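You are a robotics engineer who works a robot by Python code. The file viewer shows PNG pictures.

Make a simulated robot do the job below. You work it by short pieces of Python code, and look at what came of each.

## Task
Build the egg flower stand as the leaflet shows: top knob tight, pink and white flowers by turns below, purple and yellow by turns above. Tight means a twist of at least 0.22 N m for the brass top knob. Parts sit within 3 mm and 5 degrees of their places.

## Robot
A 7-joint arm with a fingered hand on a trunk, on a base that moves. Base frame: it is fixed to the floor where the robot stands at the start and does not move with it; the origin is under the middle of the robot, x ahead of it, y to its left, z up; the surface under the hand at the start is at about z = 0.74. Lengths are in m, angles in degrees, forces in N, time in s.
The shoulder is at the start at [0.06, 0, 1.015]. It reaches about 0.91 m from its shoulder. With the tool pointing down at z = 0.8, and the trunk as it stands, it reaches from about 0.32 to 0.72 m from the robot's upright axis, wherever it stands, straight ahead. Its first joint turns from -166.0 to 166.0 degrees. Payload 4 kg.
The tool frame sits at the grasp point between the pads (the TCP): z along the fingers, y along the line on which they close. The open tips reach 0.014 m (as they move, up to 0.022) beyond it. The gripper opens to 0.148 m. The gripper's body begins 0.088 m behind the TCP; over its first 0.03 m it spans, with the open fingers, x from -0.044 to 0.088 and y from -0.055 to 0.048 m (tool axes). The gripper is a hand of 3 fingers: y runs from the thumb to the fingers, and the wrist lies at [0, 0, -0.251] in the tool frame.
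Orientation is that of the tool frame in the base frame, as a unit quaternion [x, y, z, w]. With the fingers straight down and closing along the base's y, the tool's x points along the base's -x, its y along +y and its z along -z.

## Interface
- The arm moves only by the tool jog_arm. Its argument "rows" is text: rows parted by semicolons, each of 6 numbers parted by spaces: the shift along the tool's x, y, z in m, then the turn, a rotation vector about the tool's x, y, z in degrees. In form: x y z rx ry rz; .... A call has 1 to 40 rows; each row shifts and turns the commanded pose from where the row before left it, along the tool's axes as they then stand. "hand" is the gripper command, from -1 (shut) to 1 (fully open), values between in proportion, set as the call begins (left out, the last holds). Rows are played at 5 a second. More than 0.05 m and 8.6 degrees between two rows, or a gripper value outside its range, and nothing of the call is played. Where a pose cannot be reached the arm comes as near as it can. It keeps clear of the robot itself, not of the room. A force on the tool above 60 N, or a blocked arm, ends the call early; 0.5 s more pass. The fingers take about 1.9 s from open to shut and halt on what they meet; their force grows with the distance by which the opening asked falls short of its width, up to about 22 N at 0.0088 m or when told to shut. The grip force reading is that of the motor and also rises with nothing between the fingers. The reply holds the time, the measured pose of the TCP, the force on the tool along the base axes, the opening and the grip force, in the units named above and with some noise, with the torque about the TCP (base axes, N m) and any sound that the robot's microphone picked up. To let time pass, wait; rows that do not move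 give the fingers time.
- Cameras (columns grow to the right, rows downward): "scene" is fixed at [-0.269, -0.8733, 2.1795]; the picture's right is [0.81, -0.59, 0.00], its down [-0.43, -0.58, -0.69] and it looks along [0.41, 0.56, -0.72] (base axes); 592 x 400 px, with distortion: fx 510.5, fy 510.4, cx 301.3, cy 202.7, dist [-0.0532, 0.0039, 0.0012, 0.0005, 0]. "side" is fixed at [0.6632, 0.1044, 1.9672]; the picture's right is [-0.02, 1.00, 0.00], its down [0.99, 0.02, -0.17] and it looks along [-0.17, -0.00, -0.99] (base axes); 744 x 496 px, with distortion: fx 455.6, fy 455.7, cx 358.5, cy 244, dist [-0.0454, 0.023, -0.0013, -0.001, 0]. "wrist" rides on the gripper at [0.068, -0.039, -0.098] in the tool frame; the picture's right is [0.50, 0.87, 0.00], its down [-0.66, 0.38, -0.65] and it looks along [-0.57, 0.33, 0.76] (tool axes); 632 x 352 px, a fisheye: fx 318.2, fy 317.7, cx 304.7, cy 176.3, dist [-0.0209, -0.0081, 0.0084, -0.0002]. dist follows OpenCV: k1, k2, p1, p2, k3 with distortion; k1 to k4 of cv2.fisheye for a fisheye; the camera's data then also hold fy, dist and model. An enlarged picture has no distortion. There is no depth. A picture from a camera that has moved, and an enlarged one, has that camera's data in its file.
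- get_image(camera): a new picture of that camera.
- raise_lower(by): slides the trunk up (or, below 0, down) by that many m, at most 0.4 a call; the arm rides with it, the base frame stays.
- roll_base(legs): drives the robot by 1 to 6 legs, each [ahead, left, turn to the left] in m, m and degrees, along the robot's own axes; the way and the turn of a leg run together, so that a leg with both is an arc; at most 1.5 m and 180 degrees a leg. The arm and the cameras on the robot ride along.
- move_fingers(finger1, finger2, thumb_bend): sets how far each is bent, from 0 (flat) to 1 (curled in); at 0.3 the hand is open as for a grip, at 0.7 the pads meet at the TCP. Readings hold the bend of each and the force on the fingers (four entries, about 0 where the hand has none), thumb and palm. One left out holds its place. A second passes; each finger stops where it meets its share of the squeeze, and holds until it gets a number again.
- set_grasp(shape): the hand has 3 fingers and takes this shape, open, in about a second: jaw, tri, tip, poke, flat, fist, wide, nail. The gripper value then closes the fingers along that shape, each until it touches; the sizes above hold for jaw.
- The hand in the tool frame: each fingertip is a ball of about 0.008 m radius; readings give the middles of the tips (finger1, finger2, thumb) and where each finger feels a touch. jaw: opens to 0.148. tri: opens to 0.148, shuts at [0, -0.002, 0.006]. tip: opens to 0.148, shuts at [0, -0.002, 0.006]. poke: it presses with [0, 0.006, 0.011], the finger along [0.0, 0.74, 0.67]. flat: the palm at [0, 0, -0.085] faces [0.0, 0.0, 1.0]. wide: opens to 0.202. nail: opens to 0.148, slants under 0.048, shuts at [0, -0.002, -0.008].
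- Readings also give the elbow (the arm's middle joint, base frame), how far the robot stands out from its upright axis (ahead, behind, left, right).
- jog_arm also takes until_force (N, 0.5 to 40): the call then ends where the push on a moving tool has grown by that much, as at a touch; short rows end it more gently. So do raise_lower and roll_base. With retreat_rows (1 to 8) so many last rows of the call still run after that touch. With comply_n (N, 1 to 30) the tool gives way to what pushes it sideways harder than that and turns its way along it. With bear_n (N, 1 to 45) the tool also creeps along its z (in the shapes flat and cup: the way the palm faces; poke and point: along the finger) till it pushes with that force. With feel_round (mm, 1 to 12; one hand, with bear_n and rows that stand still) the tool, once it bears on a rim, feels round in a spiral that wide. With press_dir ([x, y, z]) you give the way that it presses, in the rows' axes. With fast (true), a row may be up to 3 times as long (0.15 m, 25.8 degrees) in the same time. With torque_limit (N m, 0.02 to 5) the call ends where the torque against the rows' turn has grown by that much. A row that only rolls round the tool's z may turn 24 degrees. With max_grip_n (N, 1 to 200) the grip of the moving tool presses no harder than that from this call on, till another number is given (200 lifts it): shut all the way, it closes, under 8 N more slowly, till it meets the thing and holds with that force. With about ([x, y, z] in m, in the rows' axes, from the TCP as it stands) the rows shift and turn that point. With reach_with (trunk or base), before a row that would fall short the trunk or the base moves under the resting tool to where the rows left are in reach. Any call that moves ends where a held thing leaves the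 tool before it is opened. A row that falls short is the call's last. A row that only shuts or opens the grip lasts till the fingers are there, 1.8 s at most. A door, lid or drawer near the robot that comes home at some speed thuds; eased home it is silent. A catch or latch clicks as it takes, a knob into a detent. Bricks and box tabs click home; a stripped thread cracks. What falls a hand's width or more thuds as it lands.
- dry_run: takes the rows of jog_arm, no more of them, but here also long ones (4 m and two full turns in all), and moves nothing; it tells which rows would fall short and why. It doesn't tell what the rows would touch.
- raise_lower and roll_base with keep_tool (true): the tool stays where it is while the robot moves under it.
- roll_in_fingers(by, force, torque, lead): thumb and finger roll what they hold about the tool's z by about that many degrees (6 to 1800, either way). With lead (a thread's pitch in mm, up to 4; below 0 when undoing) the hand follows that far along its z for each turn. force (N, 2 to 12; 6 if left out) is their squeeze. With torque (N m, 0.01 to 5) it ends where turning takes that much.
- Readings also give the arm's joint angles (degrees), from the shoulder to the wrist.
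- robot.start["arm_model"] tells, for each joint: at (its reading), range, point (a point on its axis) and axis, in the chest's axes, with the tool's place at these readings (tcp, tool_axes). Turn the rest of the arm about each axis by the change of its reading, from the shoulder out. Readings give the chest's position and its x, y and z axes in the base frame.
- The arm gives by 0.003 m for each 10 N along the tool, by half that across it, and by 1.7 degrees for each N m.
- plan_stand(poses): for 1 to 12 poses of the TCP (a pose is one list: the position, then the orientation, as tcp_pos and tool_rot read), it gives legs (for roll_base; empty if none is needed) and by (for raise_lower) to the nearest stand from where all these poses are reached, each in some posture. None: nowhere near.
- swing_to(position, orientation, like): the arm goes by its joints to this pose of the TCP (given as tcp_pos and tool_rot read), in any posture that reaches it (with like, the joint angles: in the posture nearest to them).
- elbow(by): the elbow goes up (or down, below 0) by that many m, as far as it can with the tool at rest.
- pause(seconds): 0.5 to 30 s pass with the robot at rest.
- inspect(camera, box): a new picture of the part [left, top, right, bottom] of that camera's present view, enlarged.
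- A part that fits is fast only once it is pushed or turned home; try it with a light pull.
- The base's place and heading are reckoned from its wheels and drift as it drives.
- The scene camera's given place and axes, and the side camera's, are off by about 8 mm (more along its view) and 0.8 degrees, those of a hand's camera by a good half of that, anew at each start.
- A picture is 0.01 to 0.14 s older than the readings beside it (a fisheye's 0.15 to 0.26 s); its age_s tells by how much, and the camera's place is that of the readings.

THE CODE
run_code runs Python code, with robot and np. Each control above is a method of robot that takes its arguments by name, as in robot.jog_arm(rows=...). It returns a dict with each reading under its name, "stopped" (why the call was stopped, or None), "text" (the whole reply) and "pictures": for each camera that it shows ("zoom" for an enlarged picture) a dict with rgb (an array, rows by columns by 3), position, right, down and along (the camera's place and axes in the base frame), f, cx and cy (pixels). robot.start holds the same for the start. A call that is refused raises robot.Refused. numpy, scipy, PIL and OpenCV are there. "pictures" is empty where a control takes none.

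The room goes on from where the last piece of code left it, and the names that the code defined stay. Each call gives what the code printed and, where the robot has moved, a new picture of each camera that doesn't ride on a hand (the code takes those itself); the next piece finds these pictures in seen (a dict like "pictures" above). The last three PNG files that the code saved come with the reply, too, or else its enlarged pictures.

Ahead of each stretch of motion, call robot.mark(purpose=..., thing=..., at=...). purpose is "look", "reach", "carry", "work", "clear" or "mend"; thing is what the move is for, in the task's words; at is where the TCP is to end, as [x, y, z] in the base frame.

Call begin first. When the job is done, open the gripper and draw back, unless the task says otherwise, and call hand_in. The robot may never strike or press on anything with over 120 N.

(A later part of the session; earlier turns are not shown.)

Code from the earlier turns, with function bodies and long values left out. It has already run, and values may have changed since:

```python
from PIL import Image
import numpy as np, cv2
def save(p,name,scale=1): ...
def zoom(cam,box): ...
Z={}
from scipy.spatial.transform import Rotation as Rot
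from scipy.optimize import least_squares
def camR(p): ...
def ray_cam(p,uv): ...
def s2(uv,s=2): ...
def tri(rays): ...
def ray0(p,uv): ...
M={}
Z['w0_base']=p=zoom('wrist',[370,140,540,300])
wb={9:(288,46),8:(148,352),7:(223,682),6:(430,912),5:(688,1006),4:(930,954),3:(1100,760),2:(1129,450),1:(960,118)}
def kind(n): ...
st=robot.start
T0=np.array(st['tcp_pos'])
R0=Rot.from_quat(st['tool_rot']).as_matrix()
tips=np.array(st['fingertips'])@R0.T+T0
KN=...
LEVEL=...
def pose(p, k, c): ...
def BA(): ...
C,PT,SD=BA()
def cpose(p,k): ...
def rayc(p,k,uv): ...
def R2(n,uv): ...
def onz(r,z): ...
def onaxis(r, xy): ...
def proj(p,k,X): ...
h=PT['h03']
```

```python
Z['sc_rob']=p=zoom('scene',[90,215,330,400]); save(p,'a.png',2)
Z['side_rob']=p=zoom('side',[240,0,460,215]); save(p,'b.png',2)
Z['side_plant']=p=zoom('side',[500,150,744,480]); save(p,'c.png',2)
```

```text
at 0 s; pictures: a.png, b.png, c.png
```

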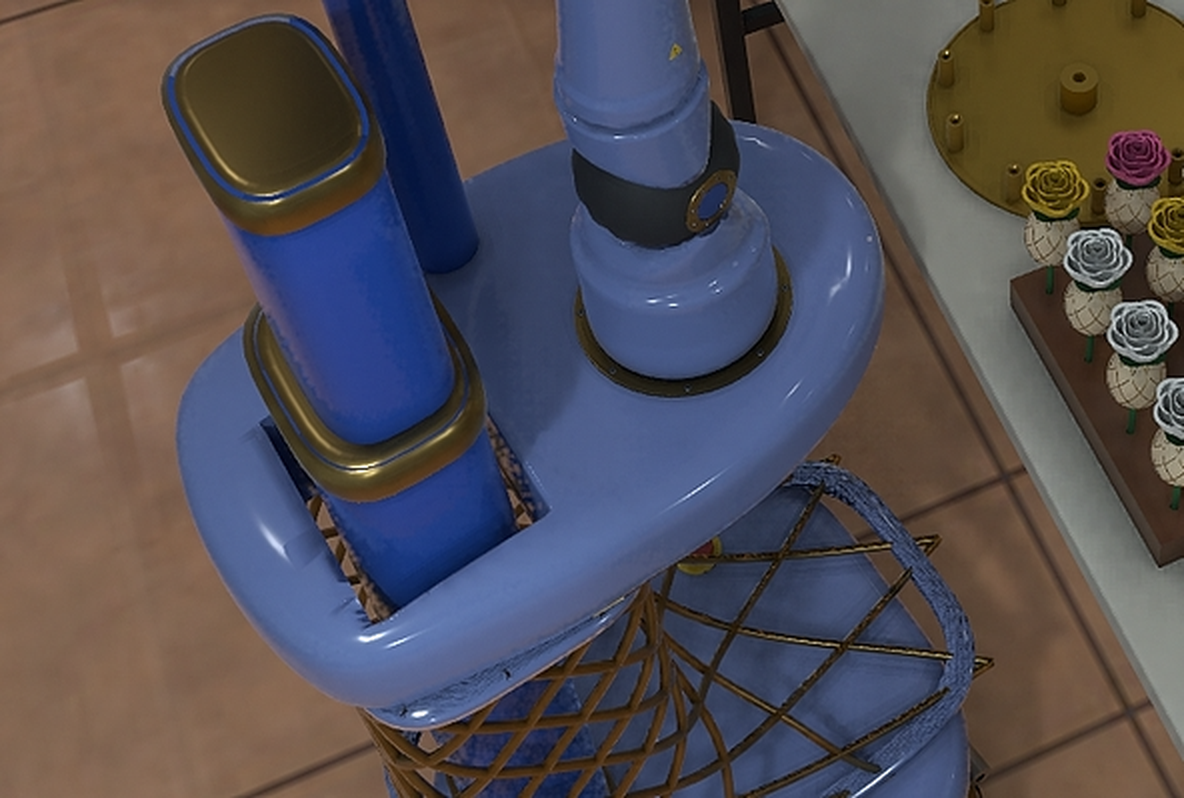

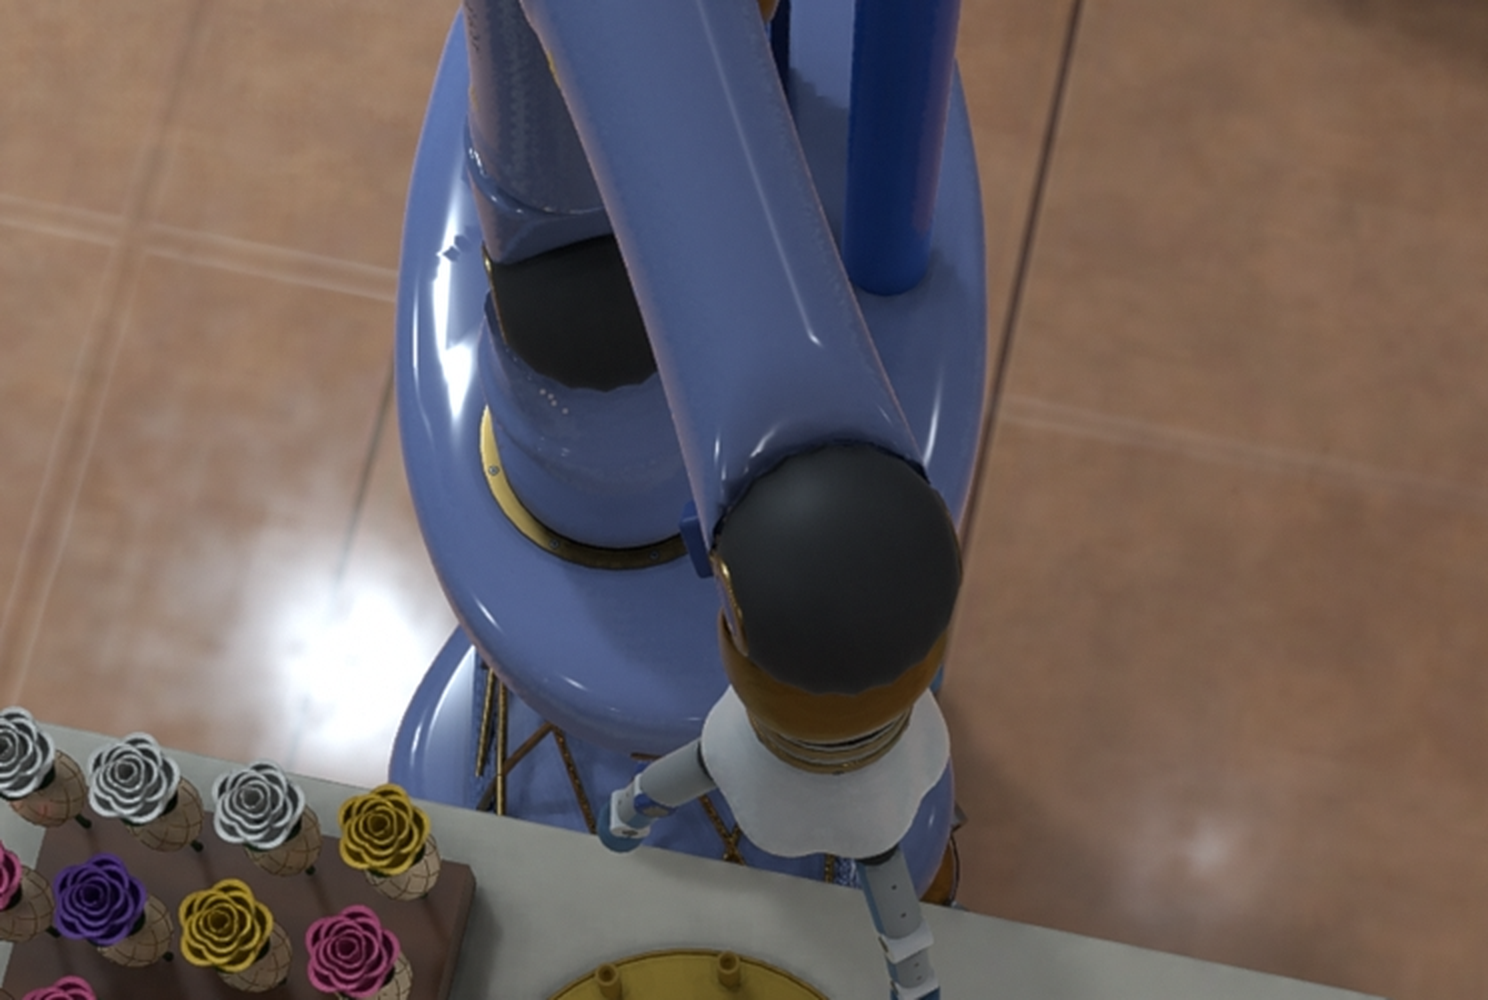

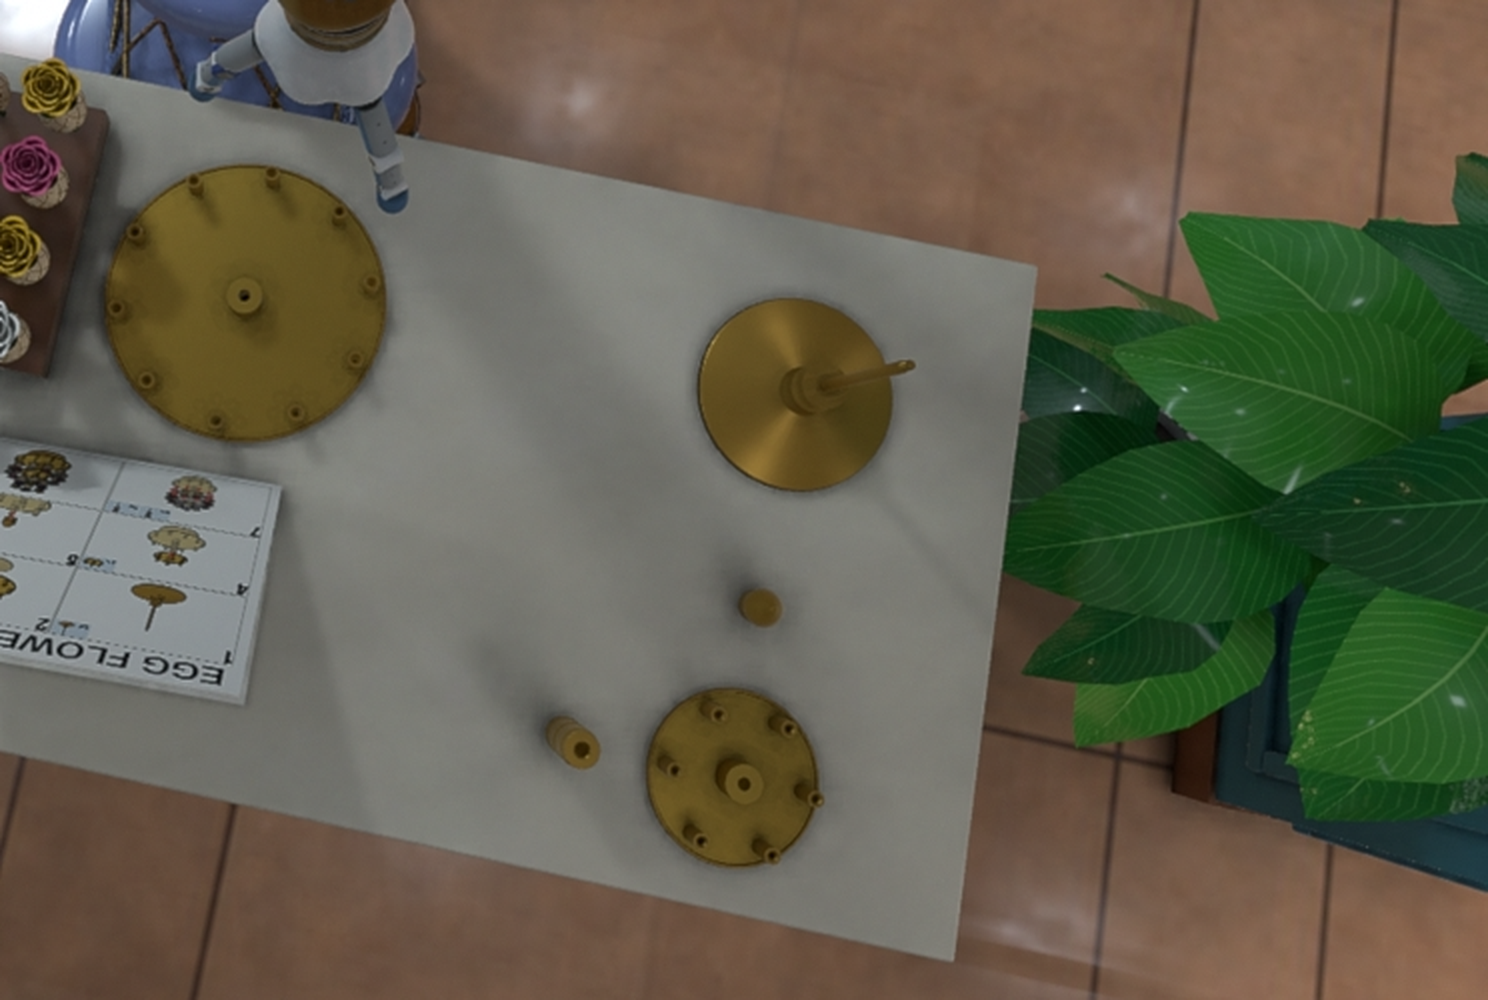

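```python
print('ring',[onaxis(R2('sc_rob',uv),np.array([0.06,0,0])) for uv in [(575,312),(793,292)]])
zt=0.85
print('platform side',[onz(R2('side_rob',uv),0.81).round(3) for uv in [(395,350),(680,757),(500,680),(987,300)]])
# platform right edge y=-0.14?: heights of edge points
def ony(r,y): o,d=r; return o+d*(y-o[1])/d[1]
print([ony(R2('sc_rob',uv),-0.115).round(3) for uv in [(620,470),(640,530),(665,575)]])
print('col',tri([R2('sc_rob',(443,255)),R2('side_rob',(886,262))]))
print('estop',onz(R2('sc_rob',(700,552)),0.3).round(3))
print('lattice',tri([R2('sc_rob',(938,540)),R2('side_rob',(555,727))]), tri([R2('sc_rob',(990,662)),R2('side_rob',(555,727))]))
# hand joints in the tool frame
def totool(X): return (X-T0)@R0
W0=robot.start['pictures'].get('wrist') or robot.get_image(camera='wrist')['pictures']['wrist']
for nm,sc,w in [('thumb mid',(707,512),(186,296)),('thumb dist',(734,615),(220,153)),('f1 mid',(366,408),(1072,299)),('f1 dist',(331,492),(1021,159))]:
    X,e=tri([R2('sc_hand',sc),rayc(W0,'wrist',s2(w))]); t=totool(X); print(nm,t.round(4),np.round(e,4), 'radial', (t[:2]@np.array([0,-1]) if 'thumb' in nm else t[:2]@np.array([.866,.5])).round(4))
def onplane(r,P,n): o,d=r; return o+d*((P-o)@n)/(d@n)
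for nm,uv in [('thumb base ring',(672,345)),('thumb mid',(735,500)),('thumb dist',(757,607)),('tip',(768,662))]:
    print(nm,totool(onplane(R2('sc_hand',uv),T0,R0[:,0])).round(4))
for nm,uv in [('thumb base ring',(505,275)),('thumb mid',(380,400)),('thumb dist',(314,455))]:
    print(nm,totool(onplane(R2('side_hand',uv),T0-R0[:,0]*(0.0095 if 'ring' not in nm else 0),R0[:,0])).round(4))
print('palm outline',[ (np.linalg.norm(totool(onz(R2('side_hand',uv),T0[2]+0.095))[:2]).round(4), np.degrees(np.arctan2(*totool(onz(R2('side_hand',uv),T0[2]+0.095))[1::-1])).round()) for uv in [(496,230),(560,370),(640,487),(720,516),(810,506),(900,520),(1000,478),(1060,362),(1129,240)]])
```

```text
ring [(np.float64(0.8737), np.float64(-0.0765)), (np.float64(0.8405), np.float64(0.0802))]
platform side [array([-0.012, -0.138,  0.81 ]), array([0.238, 0.039, 0.81 ]), array([ 0.194, -0.066,  0.81 ]), array([-0.053,  0.214,  0.81 ])]
[array([-0.051, -0.115,  0.885]), array([-0.048, -0.115,  0.799]), array([-0.038, -0.115,  0.721])]
col (array([-0.06179948,  0.15240262,  0.83352587]), [np.float64(7.953652868998414e-05), np.float64(7.953652869007609e-05)])
estop [0.068 0.102 0.3  ]
lattice (array([ 0.15755857, -0.09648517,  0.55527863]), [np.float64(0.045999263490636974), np.float64(0.04599926349063696)]) (array([ 0.13970692, -0.13704015,  0.4523198 ]), [np.float64(0.08107863898161978), np.float64(0.08107863898161975)])
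thumb mid [ 0.0084 -0.0653 -0.0437] [0.0005 0.0005] radial 0.0653
thumb dist [ 0.0082 -0.0775 -0.0132] [0.0003 0.0003] radial 0.0775
f1 mid [ 0.0624  0.026  -0.0453] [0.0004 0.0004] radial 0.067
f1 dist [ 0.0719  0.0332 -0.0126] [0.0001 0.0001] radial 0.0789
thumb base ring [ 0.     -0.0371 -0.0803]
thumb mid [ 0.     -0.0666 -0.0441]
thumb dist [ 0.     -0.0769 -0.011 ]
tip [ 0.     -0.0821  0.0065]
thumb base ring [ 0.     -0.0456 -0.076 ]
thumb mid [-0.0095 -0.0657 -0.0446]
thumb dist [-0.0095 -0.0778 -0.0163]
palm outline [(np.float64(0.0464), np.float64(-90.0)), (np.float64(0.0421), np.float64(-120.0)), (np.float64(0.0456), np.float64(-148.0)), (np.float64(0.0445), np.float64(-164.0)), (np.float64(0.0409), np.float64(179.0)), (np.float64(0.0448), np.float64(162.0)), (np.float64(0.0456), np.float64(142.0)), (np.float64(0.0409), np.float64(116.0)), (np.float64(0.0466), np.float64(89.0))]
at 0 s; pictures: none, as the robot has not moved
```

```python
Z['side_top']=p=zoom('side',[190,284,245,314]); im=np.array(Image.fromarray(p['rgb']).rotate(180)); 
Image.fromarray(np.clip(im.astype(float)*1.8,0,255).astype(np.uint8)).resize((1488,1000),Image.LANCZOS).save('a.png')
low=np.array([(664,740),(742,751),(786,785),(780,821),(728,851),(652,859),(577,848),(533,818),(533,779),(586,750)],float)
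up=np.array([(650,770),(712,781),(722,812),(668,831),(606,820),(597,790)],float)
a=np.radians(-36*np.arange(10)); H,_=cv2.findHomography(low,np.c_[np.cos(a),np.sin(a)])
q=cv2.perspectiveTransform(np.r_[low,up][None],H)[0]; print(np.degrees(np.arctan2(q[:,1],q[:,0])).round(1),np.hypot(*q.T).round(3))
AM=robot.start['arm_model']; AX=np.array(AM['axis']);AX/=np.linalg.norm(AX,axis=1)[:,None]; AP=np.array(AM['point']); Q0=np.array(AM['at']); RNG=np.array(AM['range'])
TA=np.array(AM['tool_axes']).T; u,_,vt=np.linalg.svd(TA); TA=u@vt
def rodr(a,t):
    K=np.array([[0,-a[2],a[1]],[a[2],0,-a[0]],[-a[1],a[0],0]]); return np.eye(3)+np.sin(t)*K+(1-np.cos(t))*K@K
def fk(q):
    R=np.eye(3);t=np.zeros(3);ax=[];pt=[]
    for i in range(7):
        ax.append(R@AX[i]);pt.append(R@AP[i]+t)
        Ri=rodr(AX[i],np.radians(q[i]-Q0[i])); t=t+R@(AP[i]-Ri@AP[i]); R=R@Ri
    return R@np.array(AM['tcp'])+t,R@TA,np.array(ax),np.array(pt)
def ik(P,R,q,it=60):
    q=np.array(q,float)
    for _ in range(it):
        p,r,ax,pt=fk(q); e=np.r_[P-p,0.3*Rot.from_matrix(R@r.T).as_rotvec()]
        J=np.r_[np.cross(ax,p-pt).T,0.3*ax.T]; Ji=J.T@np.linalg.inv(J@J.T+1e-4*np.eye(6))
        mid=RNG.mean(1);half=(RNG[:,1]-RNG[:,0])/2; g=-((q-mid)/half)**5*0.3; g[2]-=np.radians(q[2])*0.05
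        dq=Ji@e+(np.eye(7)-Ji@J)@g; dq*=min(1,0.3/np.abs(dq).max()); q=np.clip(q+np.degrees(dq),RNG[:,0],RNG[:,1])
        if np.linalg.norm(e)<2e-4 and np.abs(dq).max()<3e-3: break
    return q,np.linalg.norm(e)
print(fk(Q0)[0], np.linalg.norm(AP[3]-AP[1]),np.linalg.norm(AP[5]-AP[3]))
for q4 in (2,10,20,30,120,140,147):
    q=Q0.copy();q[3]=q4; print(q4,np.linalg.norm(fk(q)[3][5]-AP[1]).round(3))
```

```text
[   0.2  -35.2  -72.8 -107.5 -144.6 -179.9  144.1  108.6   71.3   35.7
    9.6  -48.9 -108.4 -168.4  130.9   70.9] [0.983 1.016 0.998 0.997 1.01  0.983 1.006 0.997 1.015 0.991 0.509 0.519
 0.525 0.51  0.507 0.499]
[0.3792 0.1143 0.1022] 0.33858402206837823 0.3254230631040154
2 0.661
10 0.664
20 0.663
30 0.656
120 0.393
140 0.295
147 0.258
at 0 s; pictures: a.png
```

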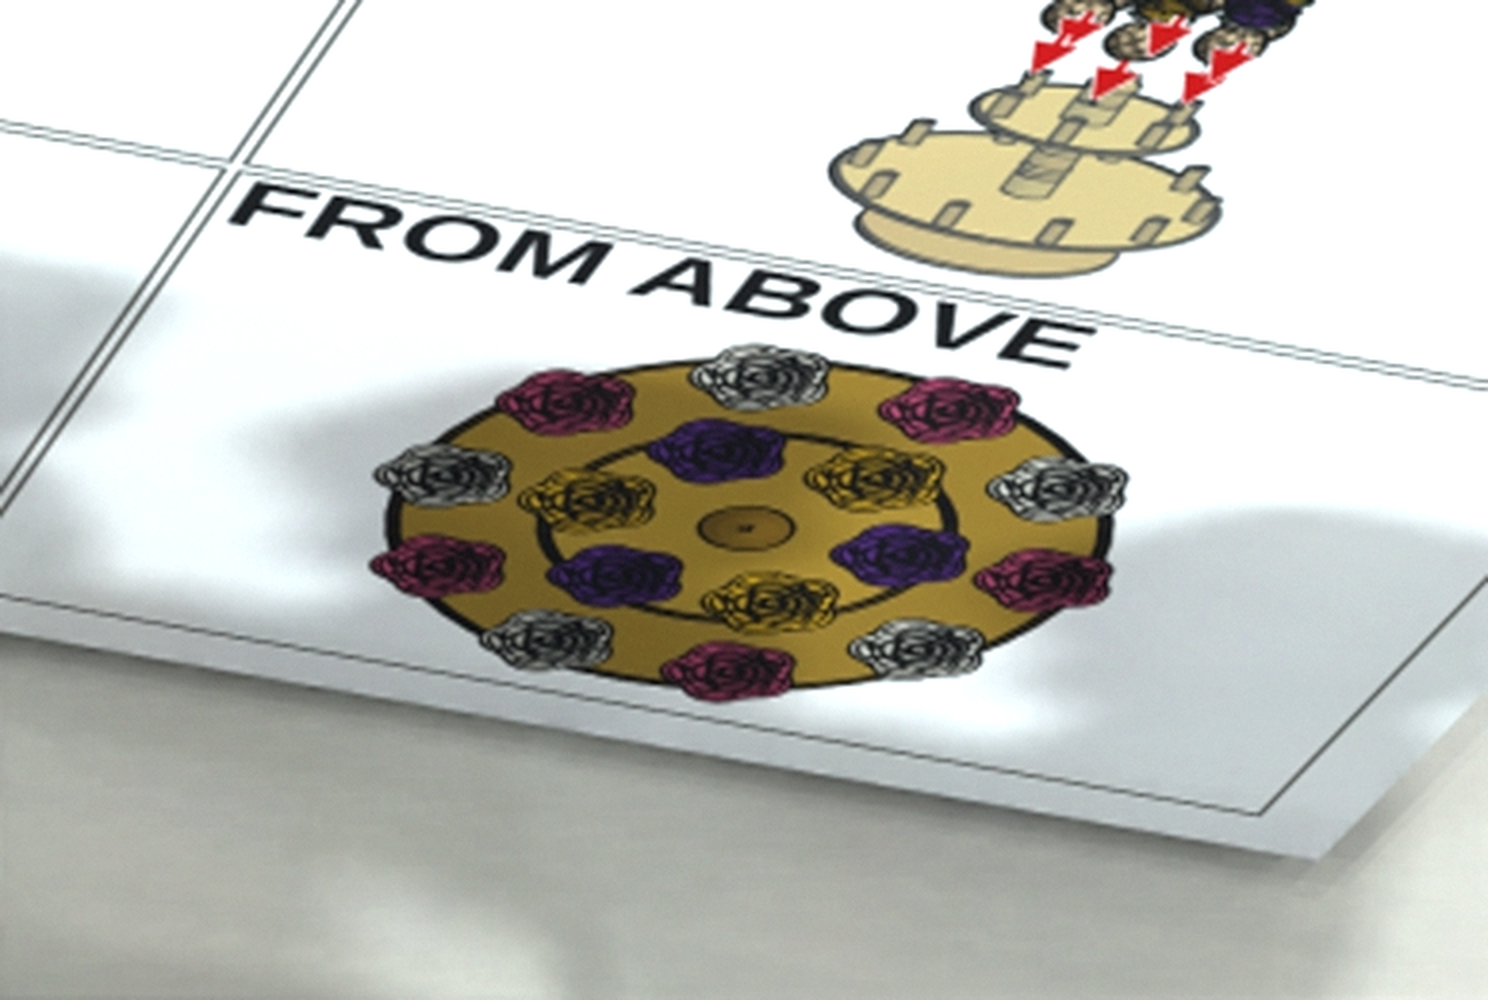

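```python
S=dict(robot.start); LOG=[]
def upd(r,show=True):
    global S
    if 'tcp_pos' in r: S=r; LOG.append({k:v for k,v in r.items() if k!='pictures'})
    if show: print('t',r.get('time'),'stop',r['stopped'],'tcp',r.get('tcp_pos'),r.get('tool_rot'),'F',r.get('ft_force'),'T',r.get('wrist_torque'),'open',r.get('opening'),'grip',r.get('finger_force'),'q',r.get('joint angles'))
    return r
print(robot.plan_stand(poses=[[0.87,0.481,0.77,0,1,0,0],[0.463,0.048,0.77,0,1,0,0],[0.536,0.549,1.07,0,1,0,0]])['text'])
robot.mark(purpose='reach',thing='large tray',at=[0.589,0.41,1.216])
r=upd(robot.raise_lower(by=0.10)); 
r=upd(robot.roll_base(legs=[[0.21,0.295,0]])); print(r['text'])
```

```text
legs: [[0.3, 0.3, 0.0]]
by: 0.0
t 1.8 stop None tcp [0.379, 0.1151, 1.2168] [0.001, 1.0, 0.0, 0.002] F [0.2, 0.4, 0.5] T [0.0, 0.01, 0.01] open 0.148 grip 0.0 q [-15.8, -3.8, 3.7, 97.6, 0.2, 86.1, -70.5]
t 4.2 stop None tcp [0.5942, 0.4105, 1.218] [0.002, 1.0, 0.0, 0.001] F [-0.3, -1.4, 0.0] T [0.03, -0.03, 0.0] open 0.148 grip 0.2 q [-15.8, -3.8, 3.7, 97.6, 0.2, 86.2, -70.4]
time: 4.2
tcp_pos: [0.5942, 0.4105, 1.218]
tool_rot: [0.002, 1.0, 0.0, 0.001]
ft_force: [-0.3, -1.4, 0.0]
wrist_torque: [0.03, -0.03, 0.0]
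opening: 0.148
finger_force: 0.2
shape: jaw
bend: [0.3, 0.3, 0.3]
finger forces: [0.0, 0.0, 0.0, 0.1, 0.1, 0.0]
fingertips: [[0.0716, 0.0402, 0.0063], [-0.0717, 0.0408, 0.0057], [-0.0003, -0.0814, 0.0055]]
joint angles: [-15.8, -3.8, 3.7, 97.6, 0.2, 86.2, -70.4]
elbow: [0.2869, 0.3007, 1.453]
trunk travel left (down, up): [-0.549, 0.041]
robot x, y, heading: [0.2174, 0.2995, -0.4]
stands out: [0.461, 0.343, 0.328, 0.307]
chest position: [0.2138, 0.2962, 1.1134]
chest axes: [[1.0, -0.0032, 0.0005], [0.0032, 1.0, 0.0006], [-0.0005, -0.0006, 1.0]]
at 4 s; pictures: scene, side
```

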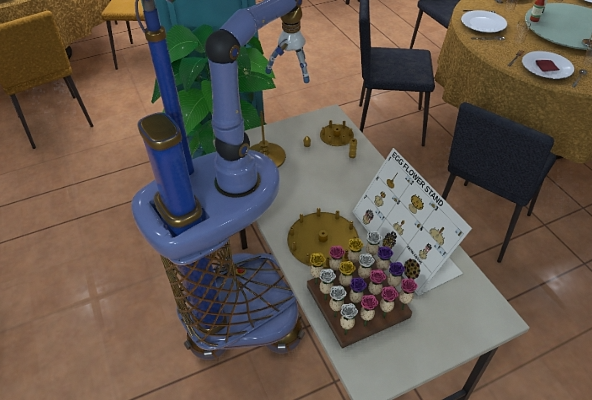

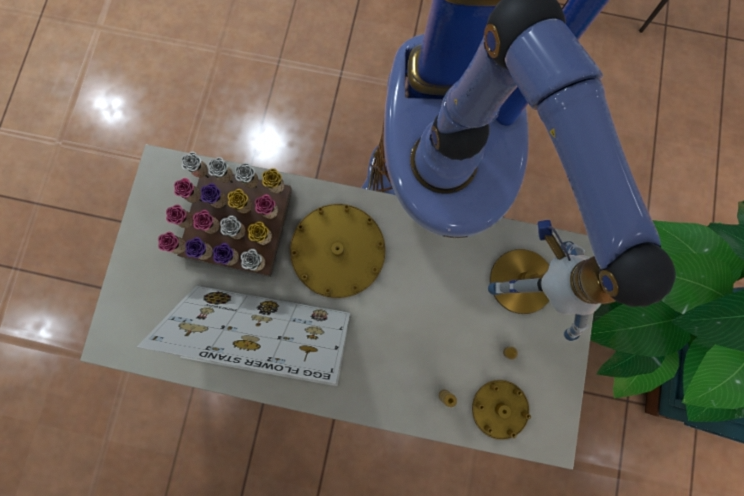

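```python
S1=dict(S)
W1=robot.get_image(camera='wrist')['pictures']['wrist']; save(W1,'a.png',2)
Z['sc_rod']=p=zoom('scene',[225,105,324,171]); save(p,'b.png',2)
Z['sc_hand1']=p=zoom('scene',[245,22,344,88]); save(p,'c.png',2)
```

```text
at 4 s; pictures: a.png, b.png, c.png
```

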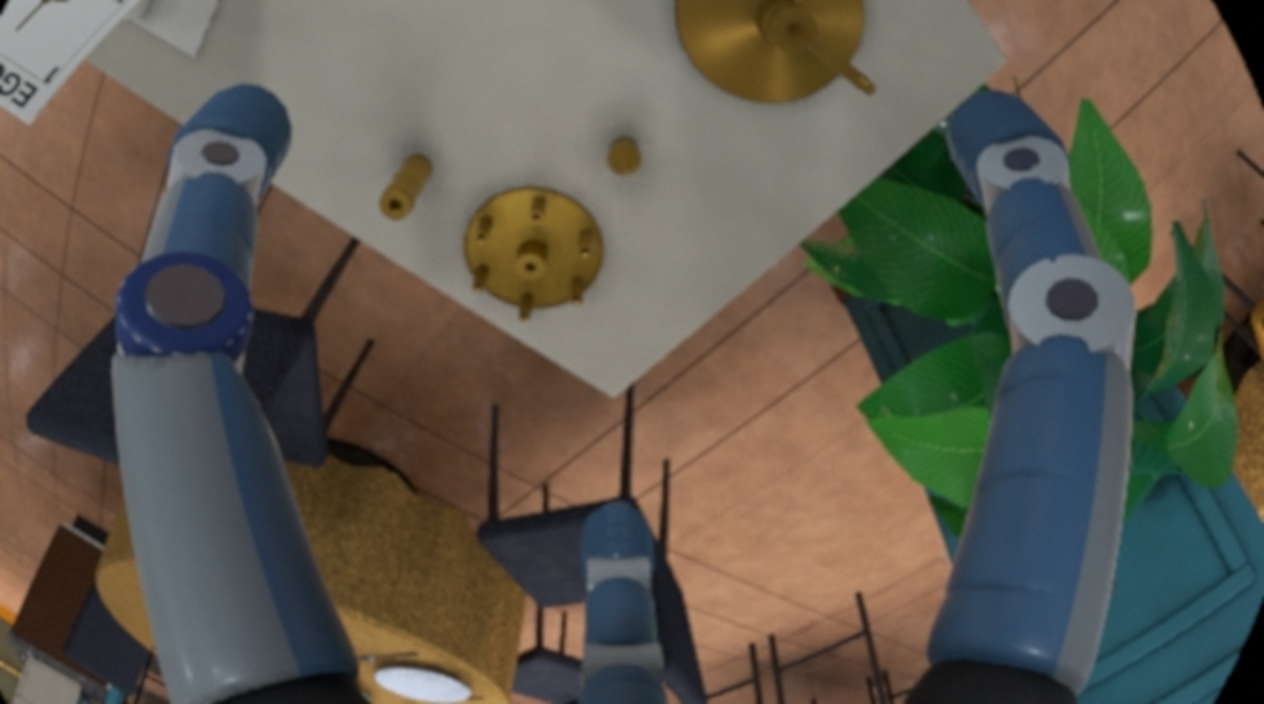

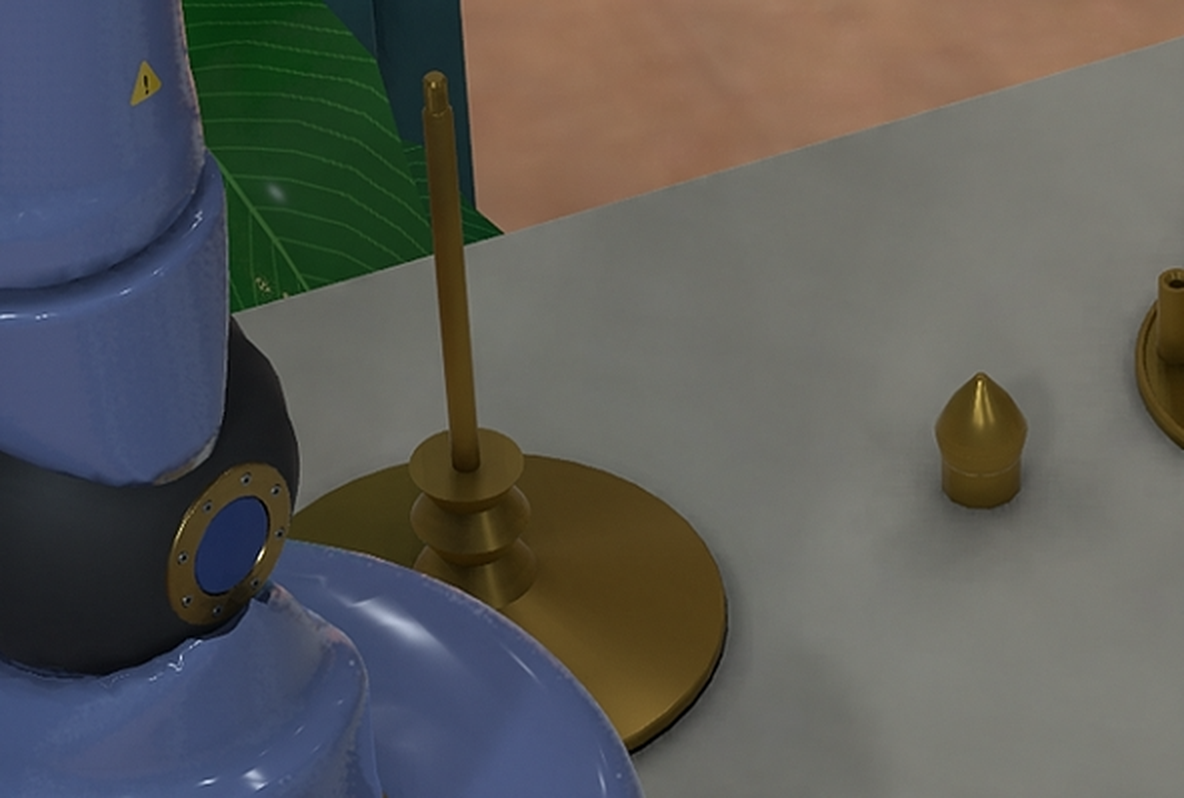

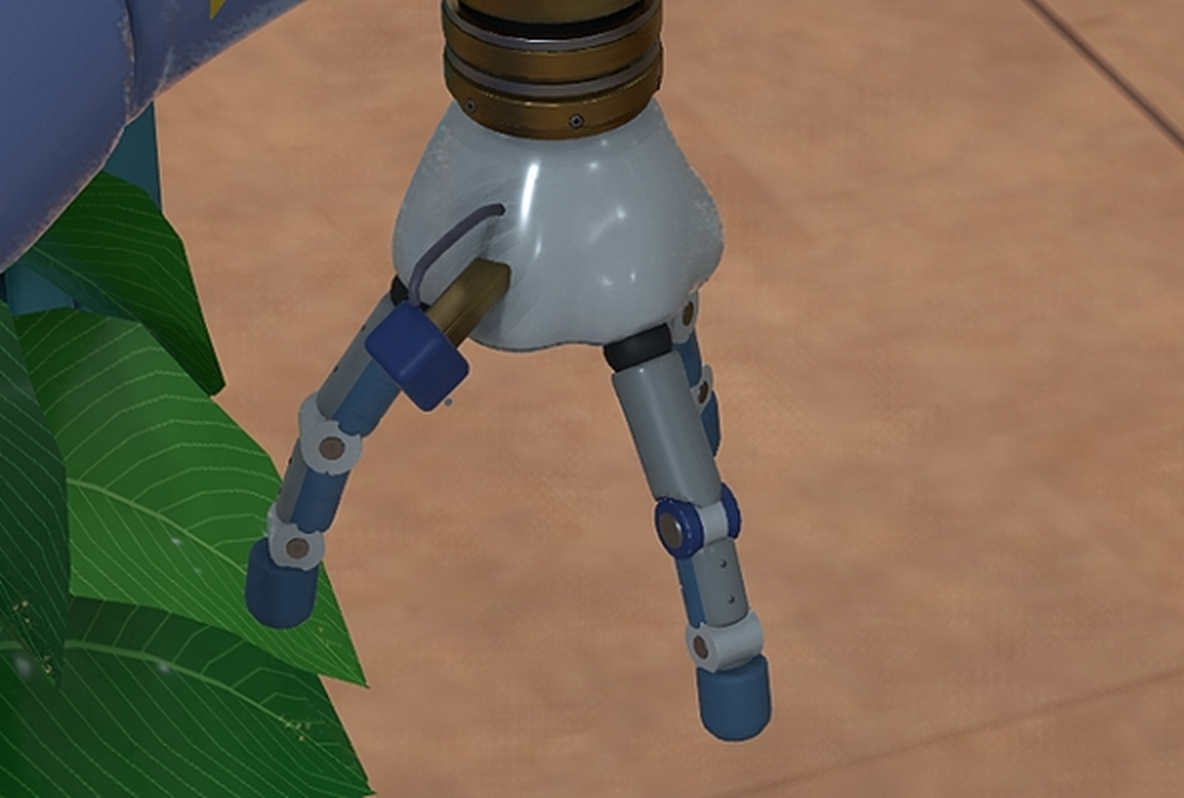

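```python
Z['w1_small']=p=zoom('wrist',[185,55,325,170]); save(p,'a.png',2)
Z['w1_rod']=p=zoom('wrist',[365,0,450,55]); save(p,'b.png',2)
Z['side_hand1']=p=zoom('side',[480,210,620,350]); save(p,'c.png',2)
print(Z['w1_small']['position'],Z['w1_small']['along'])
```

```text
[0.5257 0.3704 1.3145] [ 0.5685  0.3263 -0.7552]
at 4 s; pictures: a.png, b.png, c.png
```

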